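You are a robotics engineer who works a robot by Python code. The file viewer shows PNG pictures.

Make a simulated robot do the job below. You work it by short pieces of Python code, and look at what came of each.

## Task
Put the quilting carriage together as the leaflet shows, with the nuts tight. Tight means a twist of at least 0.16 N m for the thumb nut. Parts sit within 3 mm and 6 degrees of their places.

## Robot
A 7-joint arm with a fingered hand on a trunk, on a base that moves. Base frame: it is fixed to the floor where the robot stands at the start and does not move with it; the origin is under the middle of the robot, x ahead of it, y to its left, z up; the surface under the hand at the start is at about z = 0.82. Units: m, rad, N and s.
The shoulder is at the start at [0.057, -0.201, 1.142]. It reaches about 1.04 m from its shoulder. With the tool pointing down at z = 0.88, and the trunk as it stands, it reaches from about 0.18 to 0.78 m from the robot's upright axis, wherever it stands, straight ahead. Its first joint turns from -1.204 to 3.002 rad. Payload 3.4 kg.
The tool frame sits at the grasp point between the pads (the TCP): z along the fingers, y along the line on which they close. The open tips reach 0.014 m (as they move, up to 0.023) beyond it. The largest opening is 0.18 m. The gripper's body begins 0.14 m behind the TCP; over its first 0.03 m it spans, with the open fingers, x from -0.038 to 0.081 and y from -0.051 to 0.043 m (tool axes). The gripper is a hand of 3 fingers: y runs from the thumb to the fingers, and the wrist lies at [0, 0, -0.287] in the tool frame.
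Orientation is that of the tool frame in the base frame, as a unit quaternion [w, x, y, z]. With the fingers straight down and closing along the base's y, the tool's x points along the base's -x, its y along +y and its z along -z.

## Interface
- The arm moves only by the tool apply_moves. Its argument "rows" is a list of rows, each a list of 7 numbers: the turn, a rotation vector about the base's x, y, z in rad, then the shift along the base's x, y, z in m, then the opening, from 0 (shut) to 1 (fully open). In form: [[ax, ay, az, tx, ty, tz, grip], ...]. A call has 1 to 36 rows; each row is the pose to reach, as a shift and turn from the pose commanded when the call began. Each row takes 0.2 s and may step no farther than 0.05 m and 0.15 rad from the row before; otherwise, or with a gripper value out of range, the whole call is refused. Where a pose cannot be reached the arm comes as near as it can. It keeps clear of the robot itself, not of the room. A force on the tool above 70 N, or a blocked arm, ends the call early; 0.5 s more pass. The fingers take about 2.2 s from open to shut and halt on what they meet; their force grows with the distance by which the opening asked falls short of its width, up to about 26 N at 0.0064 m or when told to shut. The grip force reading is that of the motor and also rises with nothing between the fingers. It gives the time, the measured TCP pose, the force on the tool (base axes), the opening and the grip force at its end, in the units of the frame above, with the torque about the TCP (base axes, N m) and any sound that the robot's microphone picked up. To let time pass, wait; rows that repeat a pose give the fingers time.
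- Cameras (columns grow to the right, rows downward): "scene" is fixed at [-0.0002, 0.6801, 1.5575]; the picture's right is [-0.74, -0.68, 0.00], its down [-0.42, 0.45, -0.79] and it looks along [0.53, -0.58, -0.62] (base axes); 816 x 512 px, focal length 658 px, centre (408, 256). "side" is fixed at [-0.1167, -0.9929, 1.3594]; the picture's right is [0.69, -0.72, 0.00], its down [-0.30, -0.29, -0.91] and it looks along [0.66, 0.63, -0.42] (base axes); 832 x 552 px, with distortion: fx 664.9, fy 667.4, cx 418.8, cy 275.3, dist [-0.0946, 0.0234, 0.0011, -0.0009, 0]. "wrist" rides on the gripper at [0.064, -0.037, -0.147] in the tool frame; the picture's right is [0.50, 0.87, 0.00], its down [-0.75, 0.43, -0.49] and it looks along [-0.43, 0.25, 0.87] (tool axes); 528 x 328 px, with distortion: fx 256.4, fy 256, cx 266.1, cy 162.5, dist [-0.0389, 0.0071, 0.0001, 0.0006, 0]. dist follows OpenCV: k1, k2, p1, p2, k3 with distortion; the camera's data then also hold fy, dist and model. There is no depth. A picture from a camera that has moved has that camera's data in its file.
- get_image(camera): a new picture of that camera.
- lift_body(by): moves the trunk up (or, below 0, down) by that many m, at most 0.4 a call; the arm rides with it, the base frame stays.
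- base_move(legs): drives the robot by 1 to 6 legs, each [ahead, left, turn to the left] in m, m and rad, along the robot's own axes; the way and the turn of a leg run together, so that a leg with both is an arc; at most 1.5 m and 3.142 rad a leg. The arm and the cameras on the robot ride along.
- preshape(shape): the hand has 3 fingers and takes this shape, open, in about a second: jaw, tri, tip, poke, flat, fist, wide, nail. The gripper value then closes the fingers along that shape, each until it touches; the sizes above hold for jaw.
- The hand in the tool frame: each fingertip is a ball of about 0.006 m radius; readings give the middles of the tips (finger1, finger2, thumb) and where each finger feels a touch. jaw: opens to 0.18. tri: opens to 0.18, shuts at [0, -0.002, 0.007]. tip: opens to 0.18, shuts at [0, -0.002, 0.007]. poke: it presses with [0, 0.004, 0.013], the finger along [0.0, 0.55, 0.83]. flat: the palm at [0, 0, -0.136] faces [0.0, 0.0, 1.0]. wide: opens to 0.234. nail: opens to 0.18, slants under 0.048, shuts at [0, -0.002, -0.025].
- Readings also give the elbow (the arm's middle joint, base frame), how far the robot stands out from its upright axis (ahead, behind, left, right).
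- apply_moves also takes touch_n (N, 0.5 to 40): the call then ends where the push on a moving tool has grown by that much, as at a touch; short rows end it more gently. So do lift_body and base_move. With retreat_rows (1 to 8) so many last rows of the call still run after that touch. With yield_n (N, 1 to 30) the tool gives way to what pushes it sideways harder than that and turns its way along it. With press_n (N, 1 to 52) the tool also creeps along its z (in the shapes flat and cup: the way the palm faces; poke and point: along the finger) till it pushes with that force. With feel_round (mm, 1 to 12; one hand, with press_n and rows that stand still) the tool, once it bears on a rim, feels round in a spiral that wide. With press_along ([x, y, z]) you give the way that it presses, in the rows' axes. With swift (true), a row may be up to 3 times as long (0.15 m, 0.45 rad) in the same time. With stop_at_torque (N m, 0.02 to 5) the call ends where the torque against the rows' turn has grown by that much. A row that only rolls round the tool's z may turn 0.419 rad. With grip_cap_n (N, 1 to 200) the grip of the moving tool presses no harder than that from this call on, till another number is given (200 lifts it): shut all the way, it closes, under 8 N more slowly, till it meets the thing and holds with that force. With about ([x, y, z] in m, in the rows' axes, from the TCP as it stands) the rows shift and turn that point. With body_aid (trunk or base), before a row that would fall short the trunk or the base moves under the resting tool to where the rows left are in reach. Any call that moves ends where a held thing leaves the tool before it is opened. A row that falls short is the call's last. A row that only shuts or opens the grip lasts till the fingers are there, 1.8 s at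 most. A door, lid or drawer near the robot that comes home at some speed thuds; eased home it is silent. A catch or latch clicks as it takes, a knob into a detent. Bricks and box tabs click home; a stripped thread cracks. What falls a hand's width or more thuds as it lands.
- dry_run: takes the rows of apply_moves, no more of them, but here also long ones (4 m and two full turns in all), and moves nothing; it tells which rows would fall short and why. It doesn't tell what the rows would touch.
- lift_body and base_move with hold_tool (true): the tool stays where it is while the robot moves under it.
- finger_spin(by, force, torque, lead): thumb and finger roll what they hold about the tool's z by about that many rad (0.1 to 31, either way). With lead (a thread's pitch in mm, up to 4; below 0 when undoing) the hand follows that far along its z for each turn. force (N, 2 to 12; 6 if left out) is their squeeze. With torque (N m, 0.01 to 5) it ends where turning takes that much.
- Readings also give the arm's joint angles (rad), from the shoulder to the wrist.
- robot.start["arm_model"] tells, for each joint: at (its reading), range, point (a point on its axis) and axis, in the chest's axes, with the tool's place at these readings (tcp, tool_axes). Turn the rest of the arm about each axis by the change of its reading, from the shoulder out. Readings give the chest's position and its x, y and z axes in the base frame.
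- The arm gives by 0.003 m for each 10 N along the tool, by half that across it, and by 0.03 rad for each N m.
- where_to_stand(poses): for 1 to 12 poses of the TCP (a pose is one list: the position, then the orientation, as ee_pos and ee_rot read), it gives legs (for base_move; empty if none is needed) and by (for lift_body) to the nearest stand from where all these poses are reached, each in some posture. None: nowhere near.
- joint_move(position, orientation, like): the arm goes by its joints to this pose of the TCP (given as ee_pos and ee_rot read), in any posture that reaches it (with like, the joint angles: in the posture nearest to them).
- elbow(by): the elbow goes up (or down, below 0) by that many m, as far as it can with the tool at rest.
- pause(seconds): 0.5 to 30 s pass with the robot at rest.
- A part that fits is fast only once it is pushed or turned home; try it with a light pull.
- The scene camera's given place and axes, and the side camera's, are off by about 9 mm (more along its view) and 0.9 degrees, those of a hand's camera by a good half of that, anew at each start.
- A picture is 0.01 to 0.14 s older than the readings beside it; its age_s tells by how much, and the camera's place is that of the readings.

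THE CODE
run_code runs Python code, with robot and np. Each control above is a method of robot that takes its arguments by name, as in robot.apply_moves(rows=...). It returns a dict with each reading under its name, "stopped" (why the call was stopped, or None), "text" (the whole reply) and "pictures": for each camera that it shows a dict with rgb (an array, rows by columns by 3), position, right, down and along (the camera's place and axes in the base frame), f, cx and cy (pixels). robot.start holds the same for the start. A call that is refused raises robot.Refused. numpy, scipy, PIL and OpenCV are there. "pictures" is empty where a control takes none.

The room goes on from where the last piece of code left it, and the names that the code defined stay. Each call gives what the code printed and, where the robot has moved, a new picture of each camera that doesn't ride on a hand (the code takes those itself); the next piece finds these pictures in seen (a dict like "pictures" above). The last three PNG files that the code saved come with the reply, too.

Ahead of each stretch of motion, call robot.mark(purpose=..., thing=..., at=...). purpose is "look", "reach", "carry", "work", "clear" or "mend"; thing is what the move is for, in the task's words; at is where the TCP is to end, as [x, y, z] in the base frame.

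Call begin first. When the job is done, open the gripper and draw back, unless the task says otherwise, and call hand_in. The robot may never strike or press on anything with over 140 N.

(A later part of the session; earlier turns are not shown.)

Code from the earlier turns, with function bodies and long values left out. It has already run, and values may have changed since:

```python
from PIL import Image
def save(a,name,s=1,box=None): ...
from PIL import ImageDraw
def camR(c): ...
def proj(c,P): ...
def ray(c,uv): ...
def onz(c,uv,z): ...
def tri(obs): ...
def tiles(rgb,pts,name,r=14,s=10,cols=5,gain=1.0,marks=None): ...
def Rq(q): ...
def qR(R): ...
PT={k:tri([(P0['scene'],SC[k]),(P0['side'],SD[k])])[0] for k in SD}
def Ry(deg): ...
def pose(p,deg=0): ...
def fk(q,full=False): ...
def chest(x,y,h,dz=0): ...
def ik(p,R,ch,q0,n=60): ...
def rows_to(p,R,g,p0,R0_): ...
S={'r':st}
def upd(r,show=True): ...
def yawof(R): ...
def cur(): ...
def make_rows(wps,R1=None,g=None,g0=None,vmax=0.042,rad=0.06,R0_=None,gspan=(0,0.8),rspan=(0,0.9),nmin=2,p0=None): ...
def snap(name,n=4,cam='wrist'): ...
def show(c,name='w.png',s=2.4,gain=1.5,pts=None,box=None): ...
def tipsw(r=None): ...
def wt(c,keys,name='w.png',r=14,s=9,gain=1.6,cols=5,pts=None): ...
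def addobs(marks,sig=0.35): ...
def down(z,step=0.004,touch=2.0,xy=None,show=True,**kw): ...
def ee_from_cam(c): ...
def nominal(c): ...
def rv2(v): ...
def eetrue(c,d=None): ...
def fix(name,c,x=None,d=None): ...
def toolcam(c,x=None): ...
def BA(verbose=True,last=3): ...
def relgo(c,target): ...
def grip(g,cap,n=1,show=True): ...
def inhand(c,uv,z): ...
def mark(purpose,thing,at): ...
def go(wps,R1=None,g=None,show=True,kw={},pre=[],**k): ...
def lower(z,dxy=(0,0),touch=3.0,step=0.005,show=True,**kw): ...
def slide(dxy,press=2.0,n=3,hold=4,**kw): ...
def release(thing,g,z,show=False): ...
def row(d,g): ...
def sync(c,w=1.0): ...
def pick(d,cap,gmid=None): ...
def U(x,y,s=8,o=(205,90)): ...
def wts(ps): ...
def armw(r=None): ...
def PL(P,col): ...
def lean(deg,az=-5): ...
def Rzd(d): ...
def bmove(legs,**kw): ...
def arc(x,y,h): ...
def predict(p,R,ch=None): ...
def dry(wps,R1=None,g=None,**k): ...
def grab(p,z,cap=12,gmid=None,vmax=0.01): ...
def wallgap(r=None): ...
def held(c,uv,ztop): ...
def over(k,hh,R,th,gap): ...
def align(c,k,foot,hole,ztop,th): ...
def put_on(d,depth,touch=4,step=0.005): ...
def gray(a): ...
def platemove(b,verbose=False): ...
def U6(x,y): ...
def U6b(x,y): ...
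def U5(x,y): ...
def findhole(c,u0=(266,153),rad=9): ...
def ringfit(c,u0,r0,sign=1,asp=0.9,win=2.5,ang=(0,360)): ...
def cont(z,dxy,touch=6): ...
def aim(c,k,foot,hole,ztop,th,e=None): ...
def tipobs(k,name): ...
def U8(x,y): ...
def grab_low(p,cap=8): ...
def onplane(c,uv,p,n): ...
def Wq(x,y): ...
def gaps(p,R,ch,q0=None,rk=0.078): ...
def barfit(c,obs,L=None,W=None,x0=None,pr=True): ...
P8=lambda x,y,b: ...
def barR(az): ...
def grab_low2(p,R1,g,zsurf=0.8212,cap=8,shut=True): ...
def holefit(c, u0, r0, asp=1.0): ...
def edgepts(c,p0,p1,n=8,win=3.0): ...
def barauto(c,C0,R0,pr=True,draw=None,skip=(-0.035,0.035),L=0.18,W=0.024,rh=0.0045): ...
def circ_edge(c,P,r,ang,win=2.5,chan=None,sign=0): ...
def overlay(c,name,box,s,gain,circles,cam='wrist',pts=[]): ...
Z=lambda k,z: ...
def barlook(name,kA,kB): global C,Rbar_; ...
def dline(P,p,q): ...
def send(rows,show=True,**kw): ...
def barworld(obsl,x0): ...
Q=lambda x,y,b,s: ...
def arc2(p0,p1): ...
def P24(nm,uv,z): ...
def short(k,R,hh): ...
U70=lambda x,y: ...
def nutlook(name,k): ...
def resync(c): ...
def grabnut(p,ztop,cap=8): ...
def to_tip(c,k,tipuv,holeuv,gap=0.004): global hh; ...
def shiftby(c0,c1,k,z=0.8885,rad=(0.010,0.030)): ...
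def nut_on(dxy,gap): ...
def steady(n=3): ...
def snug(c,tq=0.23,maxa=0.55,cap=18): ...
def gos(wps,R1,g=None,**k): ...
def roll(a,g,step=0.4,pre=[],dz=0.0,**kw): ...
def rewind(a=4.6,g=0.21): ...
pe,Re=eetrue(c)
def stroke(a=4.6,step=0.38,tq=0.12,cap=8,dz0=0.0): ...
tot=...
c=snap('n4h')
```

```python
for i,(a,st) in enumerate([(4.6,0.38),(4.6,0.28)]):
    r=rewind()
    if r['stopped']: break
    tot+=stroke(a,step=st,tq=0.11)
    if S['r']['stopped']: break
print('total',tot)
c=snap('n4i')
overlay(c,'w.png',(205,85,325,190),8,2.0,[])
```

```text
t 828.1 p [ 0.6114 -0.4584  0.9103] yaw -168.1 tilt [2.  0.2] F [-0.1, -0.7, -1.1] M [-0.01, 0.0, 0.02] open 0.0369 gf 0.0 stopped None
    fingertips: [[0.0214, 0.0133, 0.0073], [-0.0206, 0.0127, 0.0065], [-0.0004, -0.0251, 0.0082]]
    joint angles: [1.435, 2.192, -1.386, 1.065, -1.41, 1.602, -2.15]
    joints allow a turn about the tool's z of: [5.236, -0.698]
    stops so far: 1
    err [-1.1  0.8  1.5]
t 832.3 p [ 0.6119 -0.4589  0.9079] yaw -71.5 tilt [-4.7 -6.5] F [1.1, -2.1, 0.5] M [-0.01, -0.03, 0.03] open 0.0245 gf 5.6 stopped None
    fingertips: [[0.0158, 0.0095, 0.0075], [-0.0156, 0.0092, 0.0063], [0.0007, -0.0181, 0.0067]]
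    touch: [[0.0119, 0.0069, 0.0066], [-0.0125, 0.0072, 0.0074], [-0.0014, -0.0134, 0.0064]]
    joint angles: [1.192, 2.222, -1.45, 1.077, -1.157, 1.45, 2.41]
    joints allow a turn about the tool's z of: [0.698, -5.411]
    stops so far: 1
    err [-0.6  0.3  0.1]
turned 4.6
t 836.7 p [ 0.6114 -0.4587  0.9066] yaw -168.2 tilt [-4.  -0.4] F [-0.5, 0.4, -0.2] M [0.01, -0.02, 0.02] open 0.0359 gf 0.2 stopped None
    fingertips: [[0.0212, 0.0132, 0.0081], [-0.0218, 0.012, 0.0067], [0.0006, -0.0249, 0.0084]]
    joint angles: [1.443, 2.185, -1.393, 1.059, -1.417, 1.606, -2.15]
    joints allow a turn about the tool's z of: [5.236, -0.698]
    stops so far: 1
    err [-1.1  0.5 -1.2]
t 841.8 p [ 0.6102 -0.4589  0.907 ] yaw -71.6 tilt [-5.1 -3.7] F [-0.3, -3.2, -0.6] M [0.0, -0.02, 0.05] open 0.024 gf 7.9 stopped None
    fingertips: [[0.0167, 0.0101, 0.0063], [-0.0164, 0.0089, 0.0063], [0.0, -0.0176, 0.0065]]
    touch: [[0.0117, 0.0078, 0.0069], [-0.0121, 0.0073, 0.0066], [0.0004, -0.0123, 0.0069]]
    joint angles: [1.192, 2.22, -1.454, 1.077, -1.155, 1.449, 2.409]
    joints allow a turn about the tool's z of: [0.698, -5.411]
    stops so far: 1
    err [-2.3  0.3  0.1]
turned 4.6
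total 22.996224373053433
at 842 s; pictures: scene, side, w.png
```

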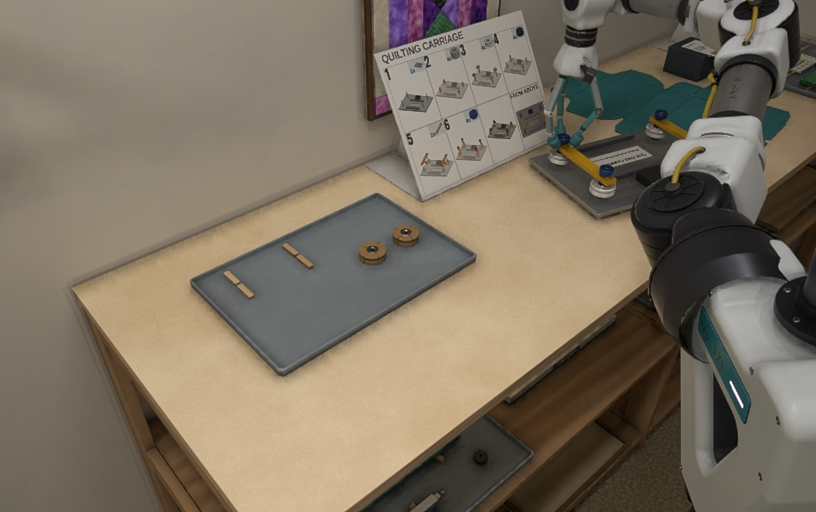

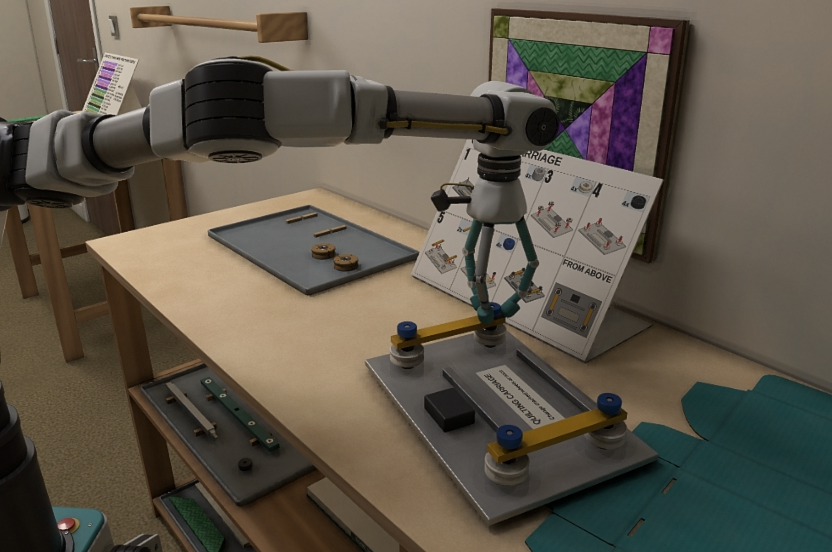

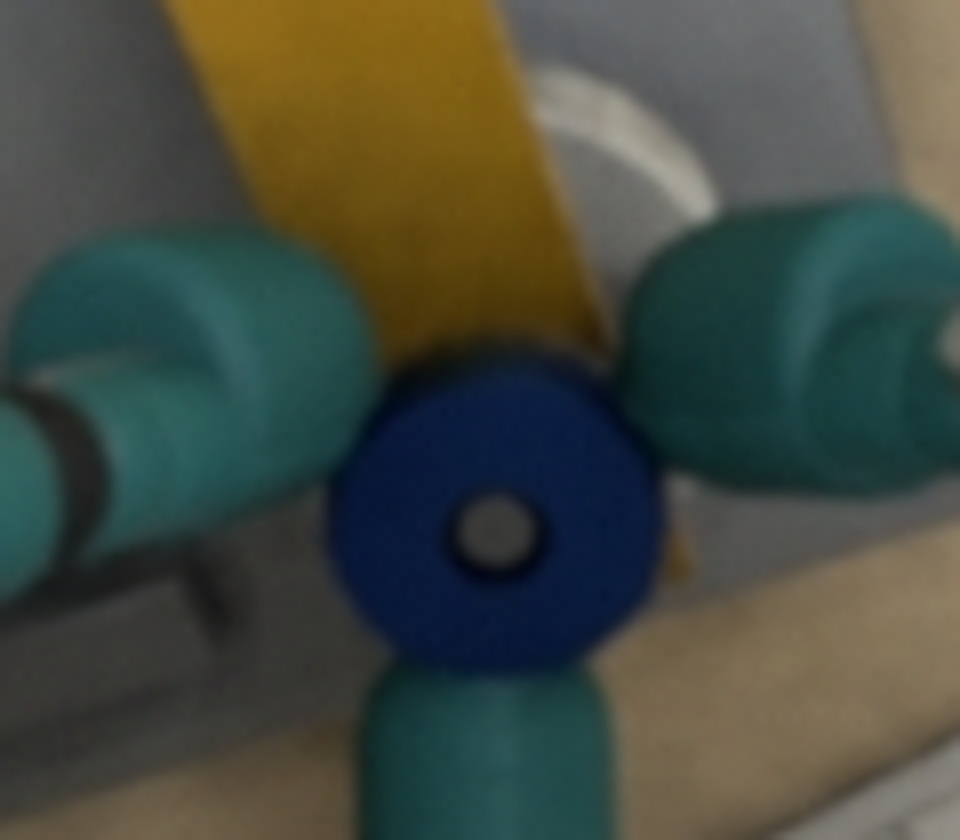

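```python
r=rewind(3.8)
if not r['stopped']:
    tot+=stroke(3.6,step=0.14,tq=0.09,cap=10)
print('total',tot)
c=snap('n4j')
overlay(c,'w.png',(205,85,325,190),8,2.0,[])
```

```text
t 845.8 p [ 0.6117 -0.458   0.9078] yaw 146.4 tilt [-3.3  3.1] F [0.7, -0.1, -0.5] M [0.02, -0.02, -0.03] open 0.0375 gf 0.1 stopped None
    fingertips: [[0.0223, 0.0126, 0.0076], [-0.0225, 0.0131, 0.0067], [0.0002, -0.0244, 0.0066]]
    joint angles: [1.435, 2.185, -1.395, 1.056, -1.405, 1.6, -1.361]
    joints allow a turn about the tool's z of: [4.363, -1.571]
    stops so far: 1
    err [-0.8  1.2  0.9]
t 850.6 p [ 0.6117 -0.458   0.9074] yaw 21.2 tilt [ 0.4 -2. ] F [1.7, 0.9, 0.7] M [-0.01, -0.02, 0.13] open 0.0239 gf 10.2 stopped stopped in row 19: the torque grew by the amount asked; the commanded pose is now the measured one
    fingertips: [[0.0154, 0.0075, 0.0082], [-0.0144, 0.0104, 0.007], [-0.0011, -0.0183, 0.0071]]
    touch: [[0.0125, 0.0055, 0.0079], [-0.0124, 0.0078, 0.0073], [-0.0003, -0.0156, 0.0067]]
    joint angles: [1.309, 2.208, -1.424, 1.072, -1.276, 1.517, 0.813]
    joints allow a turn about the tool's z of: [2.269, -3.665]
    stops so far: 1
    stopped in row 19: the torque grew by the amount asked; the commanded pose is now the measured one
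    cmd reset
    err [0. 0. 0.]
turned 2.18
total 25.181178865724526
at 851 s; pictures: scene, side, w.png
```

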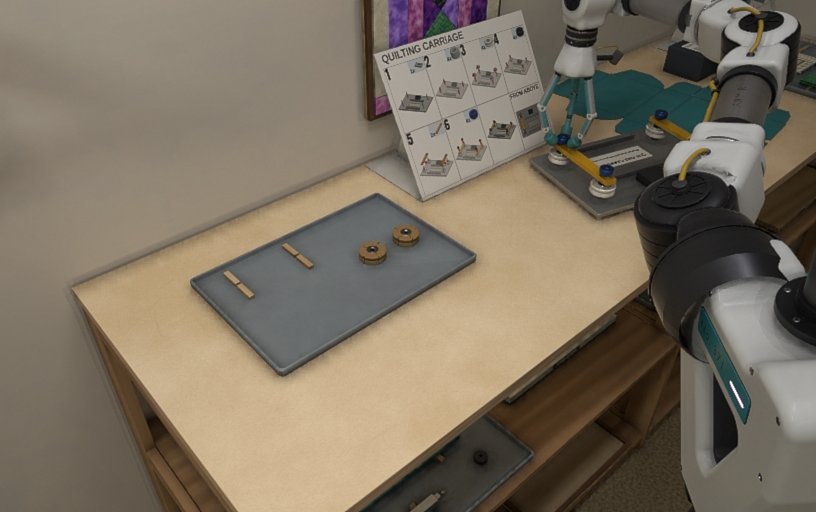

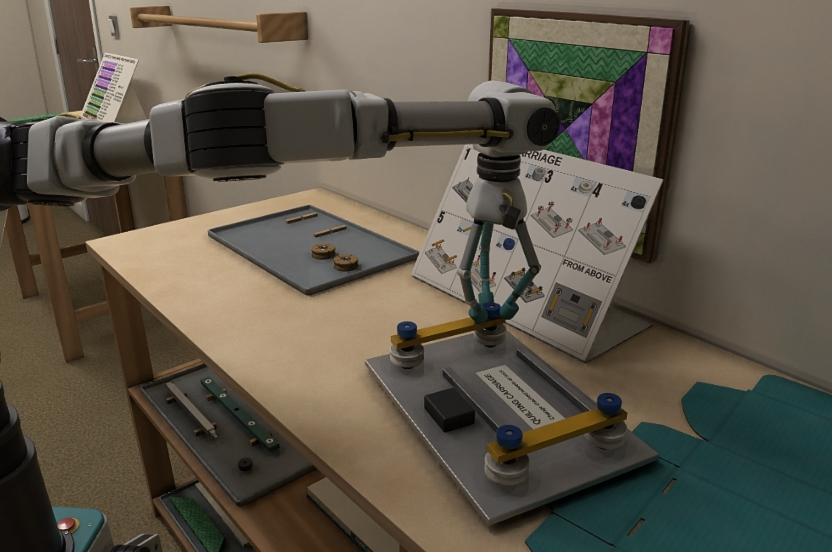

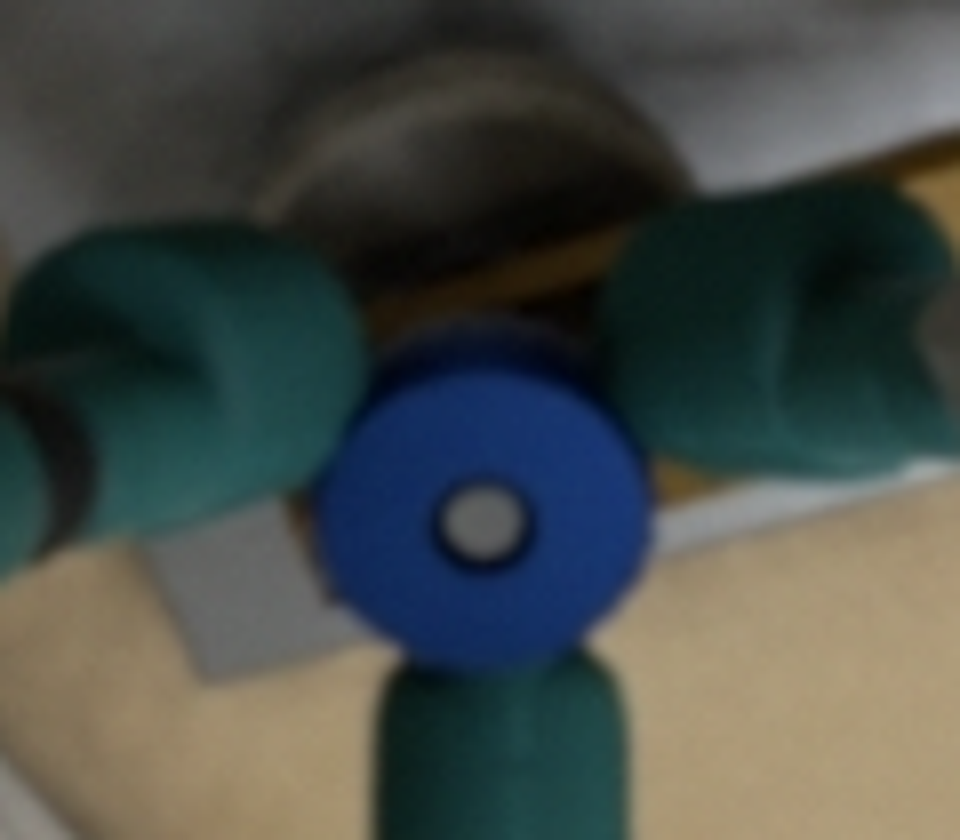

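```python
r=snug(c,tq=0.125,maxa=0.7)
c=snap('n4k')
overlay(c,'w.png',(205,85,325,190),8,2.0,[])
```

```text
t 853.2 p [ 0.6114 -0.4578  0.9072] yaw 11.9 tilt [-4.  -0.4] F [-1.0, -1.3, 0.1] M [0.02, 0.0, 0.24] open 0.0249 gf 17.6 stopped stopped in row 8: the torque grew by the amount asked; the commanded pose is now the measured one
    fingertips: [[0.015, 0.0067, 0.0065], [-0.0149, 0.0081, 0.0071], [-0.0002, -0.0182, 0.0057]]
    touch: [[0.0122, 0.0062, 0.0067], [-0.014, 0.0053, 0.0072], [-0.0008, -0.0147, 0.0052]]
    joint angles: [1.29, 2.21, -1.429, 1.073, -1.255, 1.508, 0.976]
    joints allow a turn about the tool's z of: [2.094, -3.84]
    stops so far: 1
    stopped in row 8: the torque grew by the amount asked; the commanded pose is now the measured one
turned 0.16179393124490798
t 854.5 p [ 0.612  -0.4576  0.9072] yaw 11.5 tilt [-4.  -0.4] F [-0.2, -0.3, -0.8] M [0.02, 0.0, -0.04] open 0.0411 gf 0.1 stopped None
    mean force: [0.0, -0.75, -0.45]
    fingertips: [[0.0236, 0.0127, 0.007], [-0.0224, 0.0139, 0.0067], [0.0005, -0.0271, 0.0073]]
    joint angles: [1.288, 2.21, -1.428, 1.073, -1.255, 1.508, 0.983]
    joints allow a turn about the tool's z of: [2.094, -3.84]
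    stops so far: 1
at 855 s; pictures: scene, side, w.png
```

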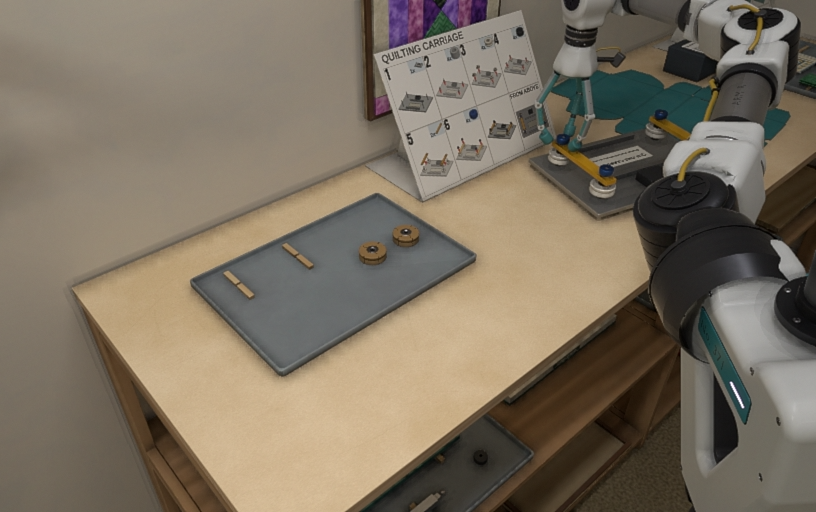

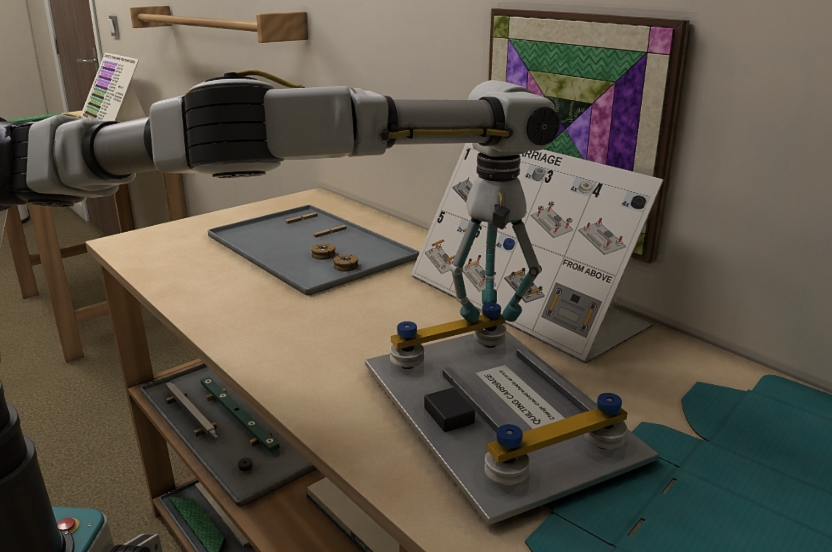

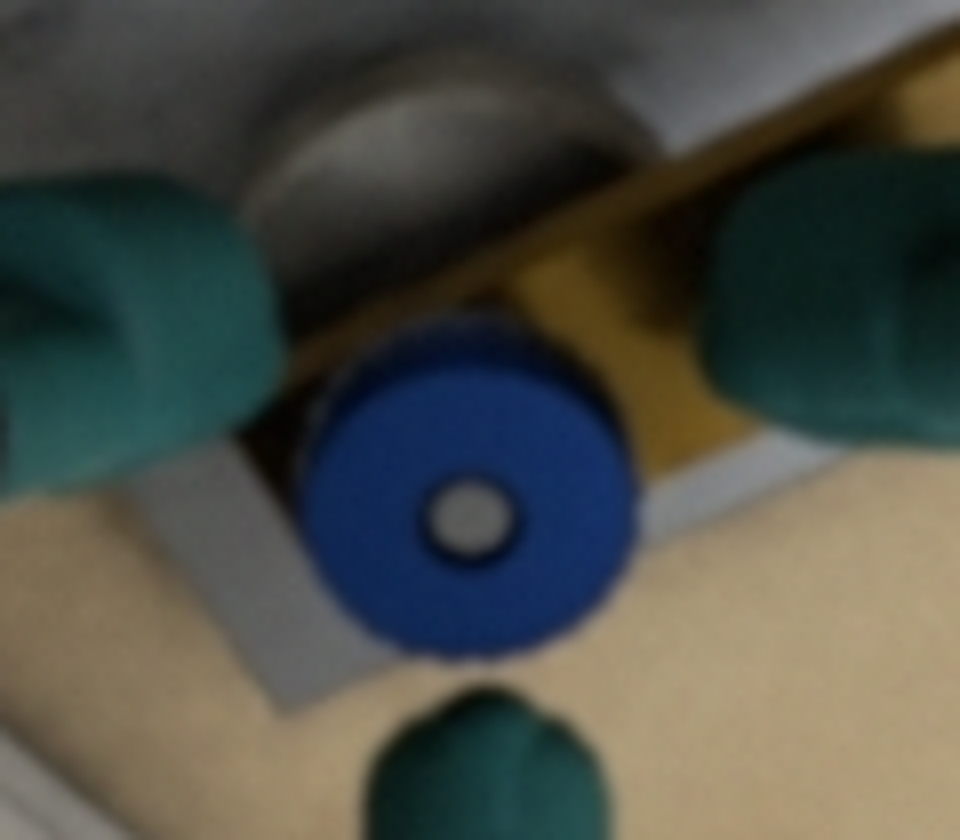

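```python
resync(c);S['g']=0.22;p=S['cmd']
t=[0.52,-0.25,1.03]
mark('clear','quilting carriage',t)
r=gos([[p[0],p[1],0.975],t],Ry(11.5),0.8,gspan=(0.3,1.0),vmax=0.036)
cs=snap('final_side',n=8,cam='side');cc=snap('final_scene',n=8,cam='scene')
platemove(cs)
show(cs,'s1.png',3.6,1.35,pts={},box=(350,280,680,535))
show(cs,'s2.png',4.4,1.2,pts={},box=(405,125,675,370))
```

```text
t 857.3 p [ 0.5186 -0.2504  1.0291] yaw 11.5 tilt [-4.  -0.4] F [0.4, 1.5, 0.2] M [-0.01, -0.01, 0.02] open 0.1398 gf 0.1 stopped None
    fingertips: [[0.0662, 0.0379, 0.0068], [-0.0659, 0.0379, 0.0081], [0.0002, -0.0764, 0.0073]]
    joint angles: [1.236, 2.471, -1.051, 1.784, -1.168, 1.681, 1.543]
    joints allow a turn about the tool's z of: [1.571, -4.538]
    stops so far: 1
    err [-1.4 -0.4 -0.9]
    elbow [0.1726, -0.3421, 1.2685]
plate moved mm,mm,mrad [0.91 0.3  2.34] patches 7
at 857 s; pictures: scene, side, s1.png, s2.png
```

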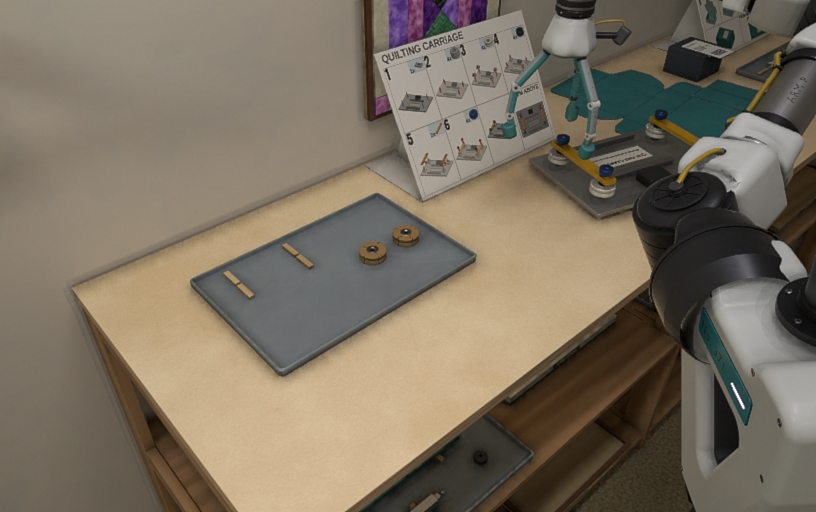

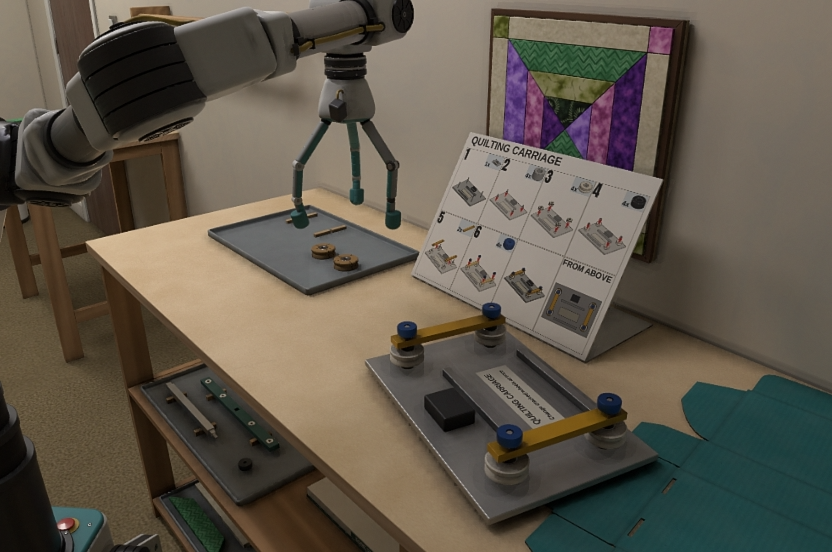

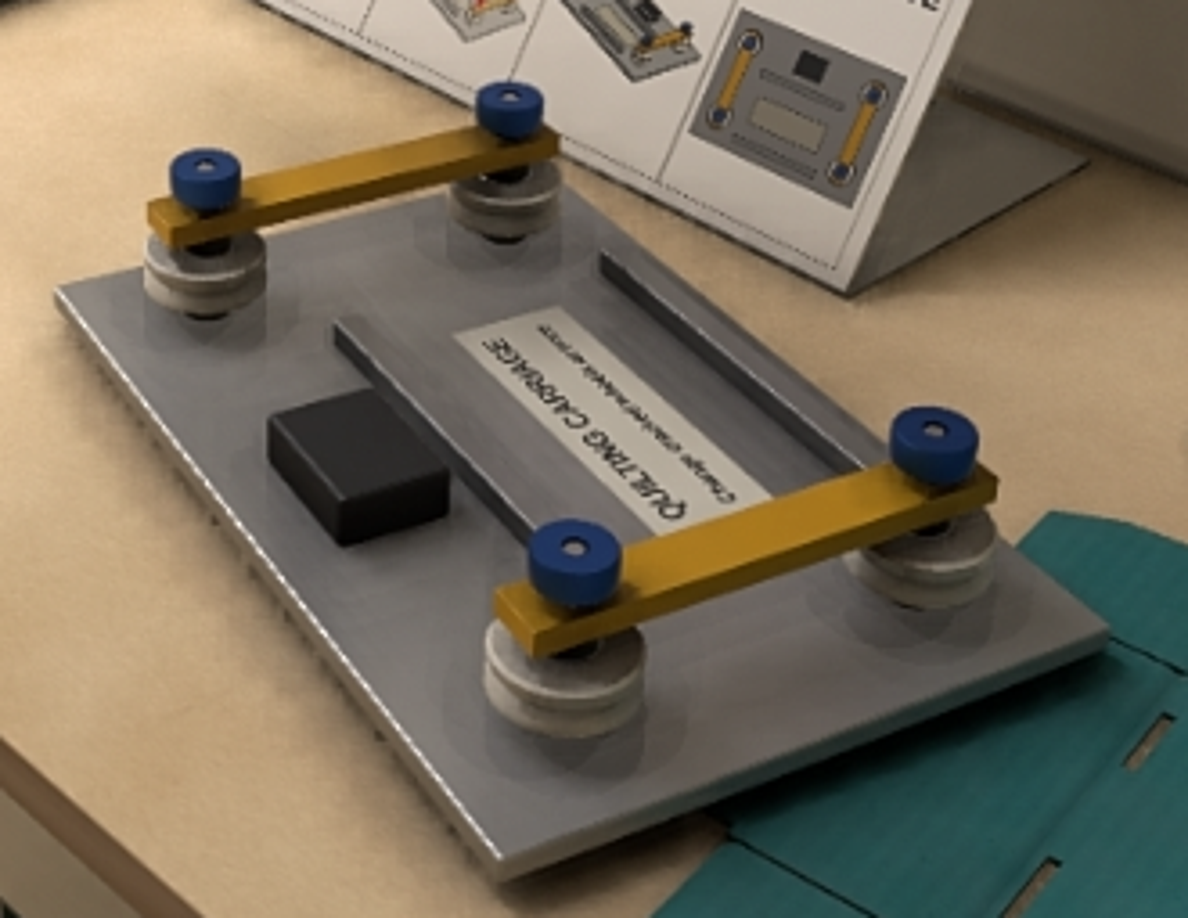

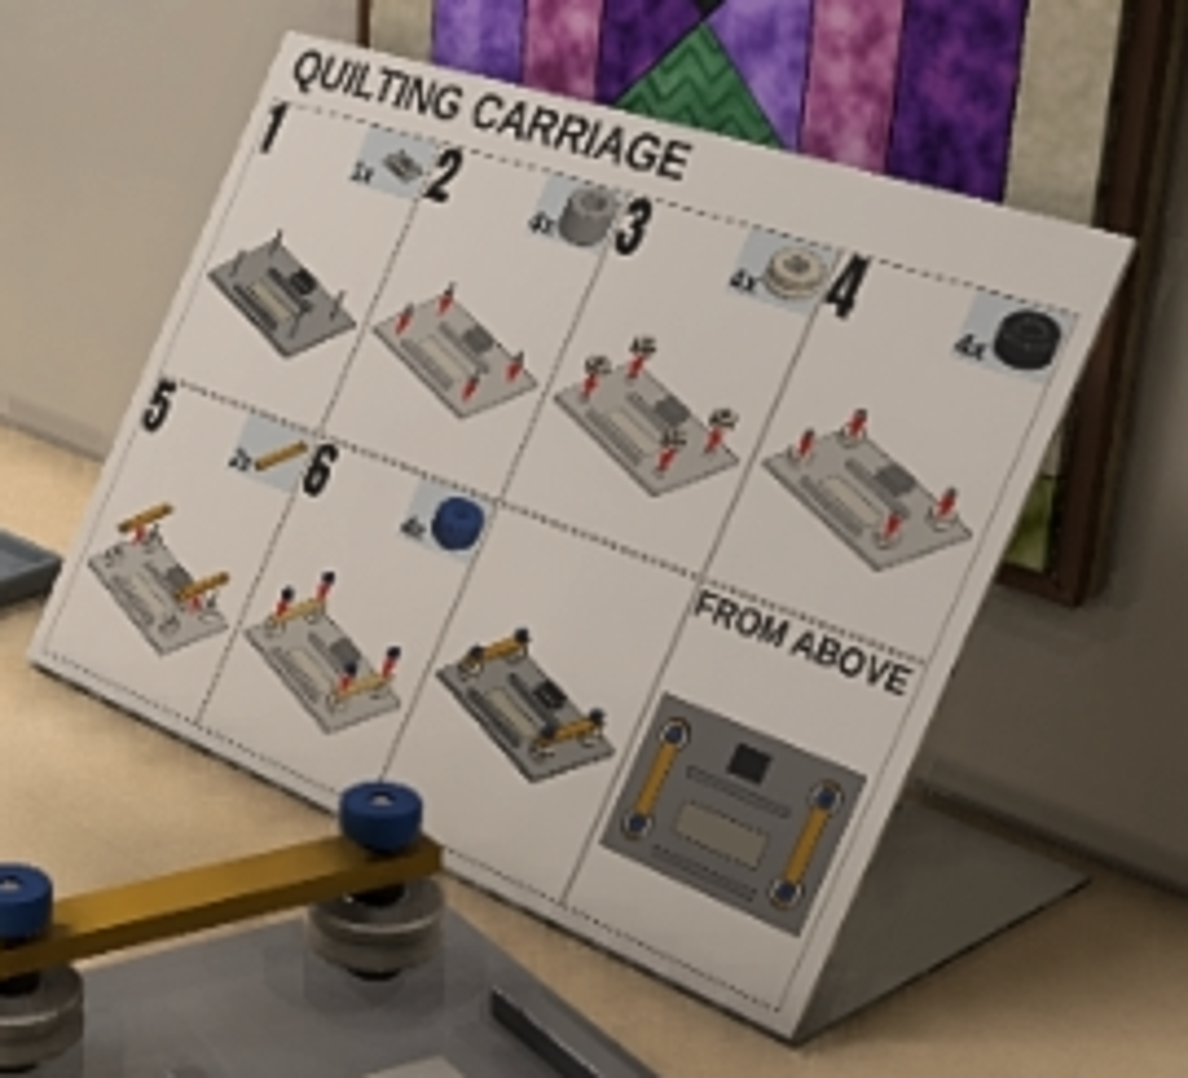

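```python
st=robot.start['pictures']
def blend(a,b,name):
    ga=np.array(Image.fromarray(a).convert('L')).astype(float);gb=np.array(Image.fromarray(b).convert('L')).astype(float)
    gb*=np.median(ga)/np.median(gb)
    im=np.clip(np.dstack([ga,gb,gb])*1.25,0,255).astype(np.uint8);im=Image.fromarray(im);im.resize((int(im.width*1.6),int(im.height*1.6)),Image.BICUBIC).save(name)
blend(st['scene']['rgb'],cc['rgb'],'d1.png');blend(st['side']['rgb'],cs['rgb'],'d2.png')
tiles=[]
cf=fix('side',cs)
for k in ['T1','T2','T3','T4']:
    u=proj(cf,PT[k])[0];x0=int(u[0])-30;y0=int(u[1])-16
    im=Image.fromarray(np.clip(cs['rgb']*1.6,0,255).astype(np.uint8)).crop((x0,y0,x0+60,y0+76)).resize((360,456),Image.BICUBIC);d=ImageDraw.Draw(im)
    for z,col in ((0.9058,(255,0,0)),):
        v=(proj(cf,Z(k,z))[0]-[x0,y0])*6;d.ellipse([v[0]-2,v[1]-2,v[0]+2,v[1]+2],fill=col)
    d.text((4,4),k,fill=(255,0,0));tiles.append(np.array(im))
Image.fromarray(np.hstack(tiles)).save('d3.png')
```

```text
at 857 s; pictures: d1.png, d2.png, d3.png
```

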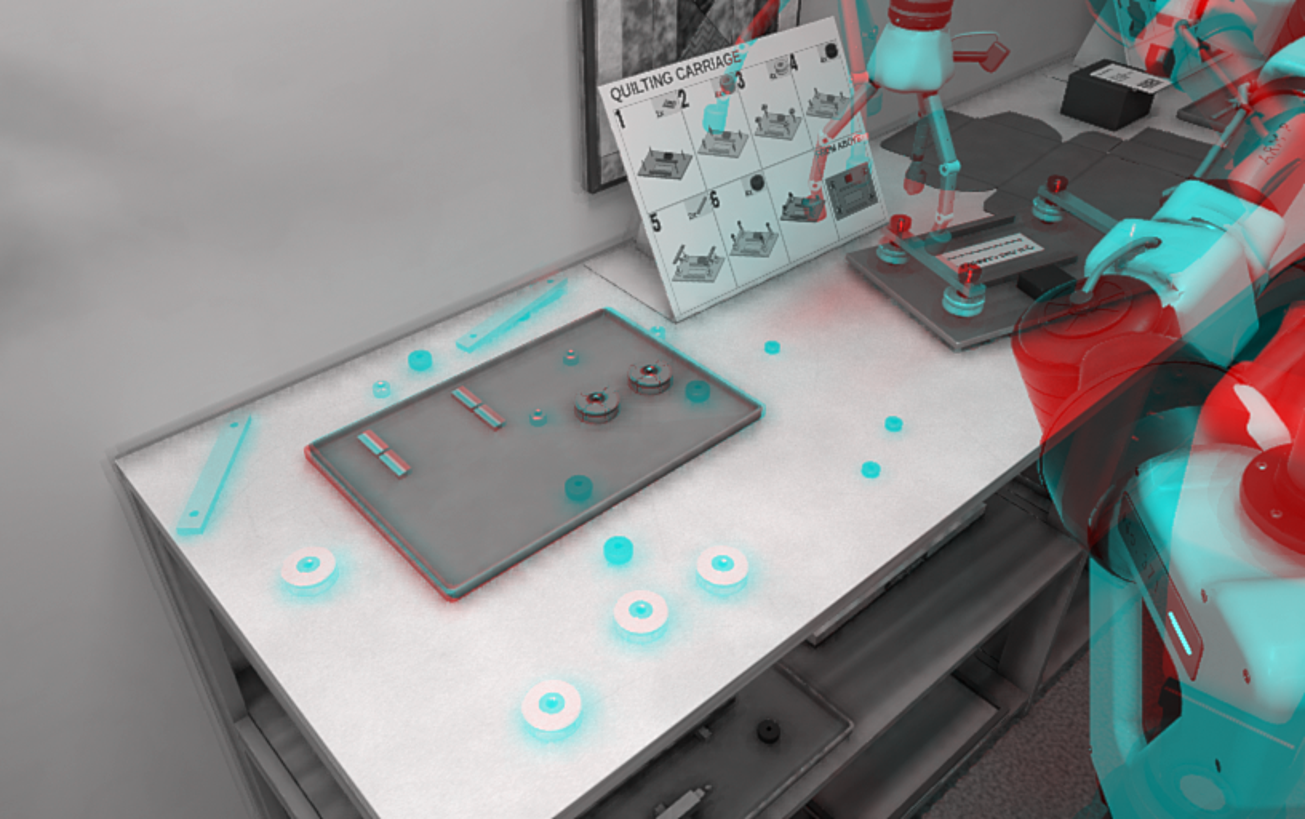

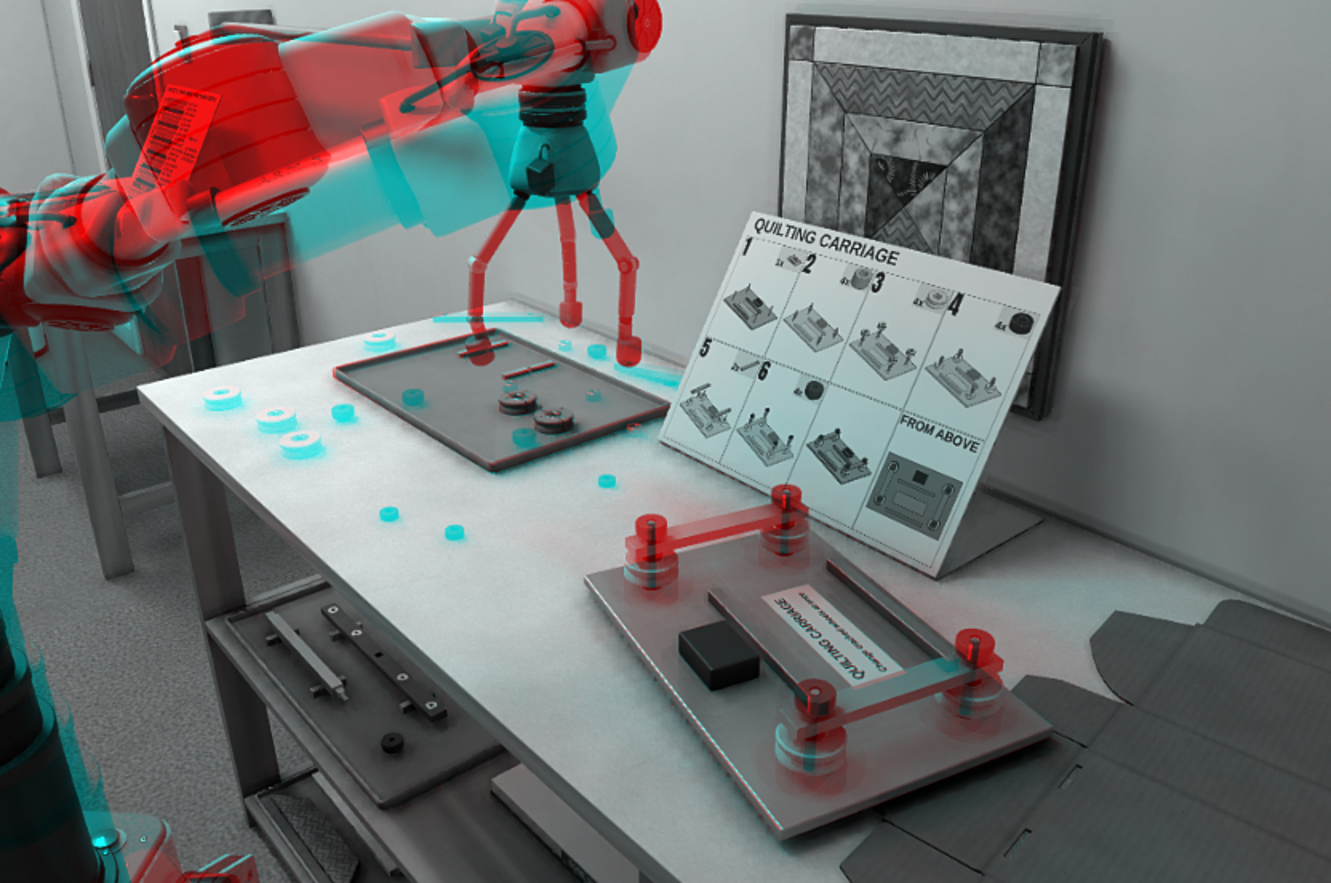

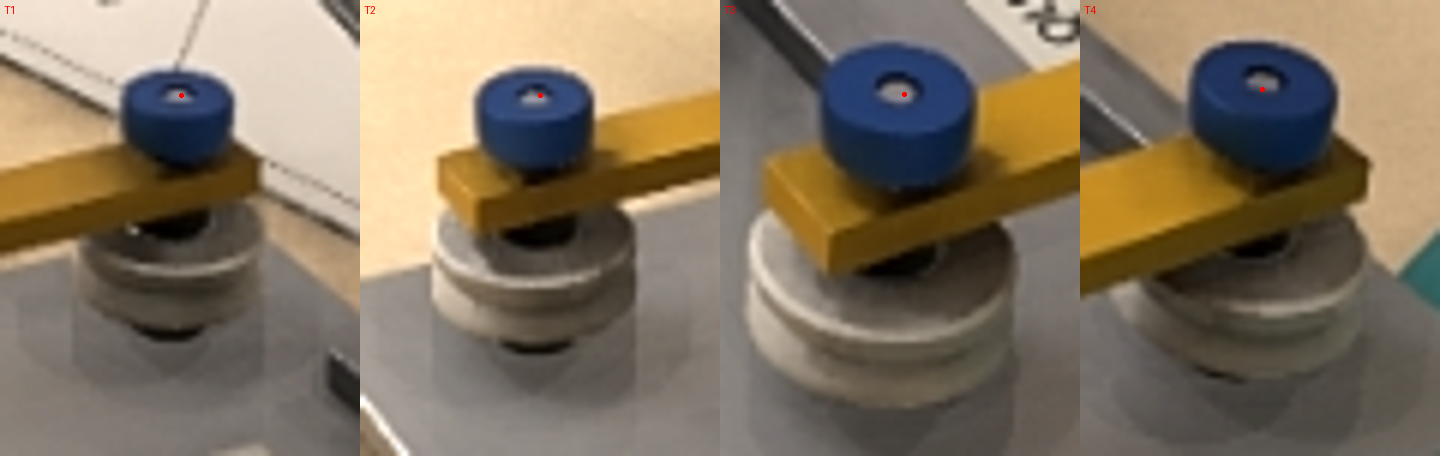

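Request:
hand_in()

```text
Handed in.
```

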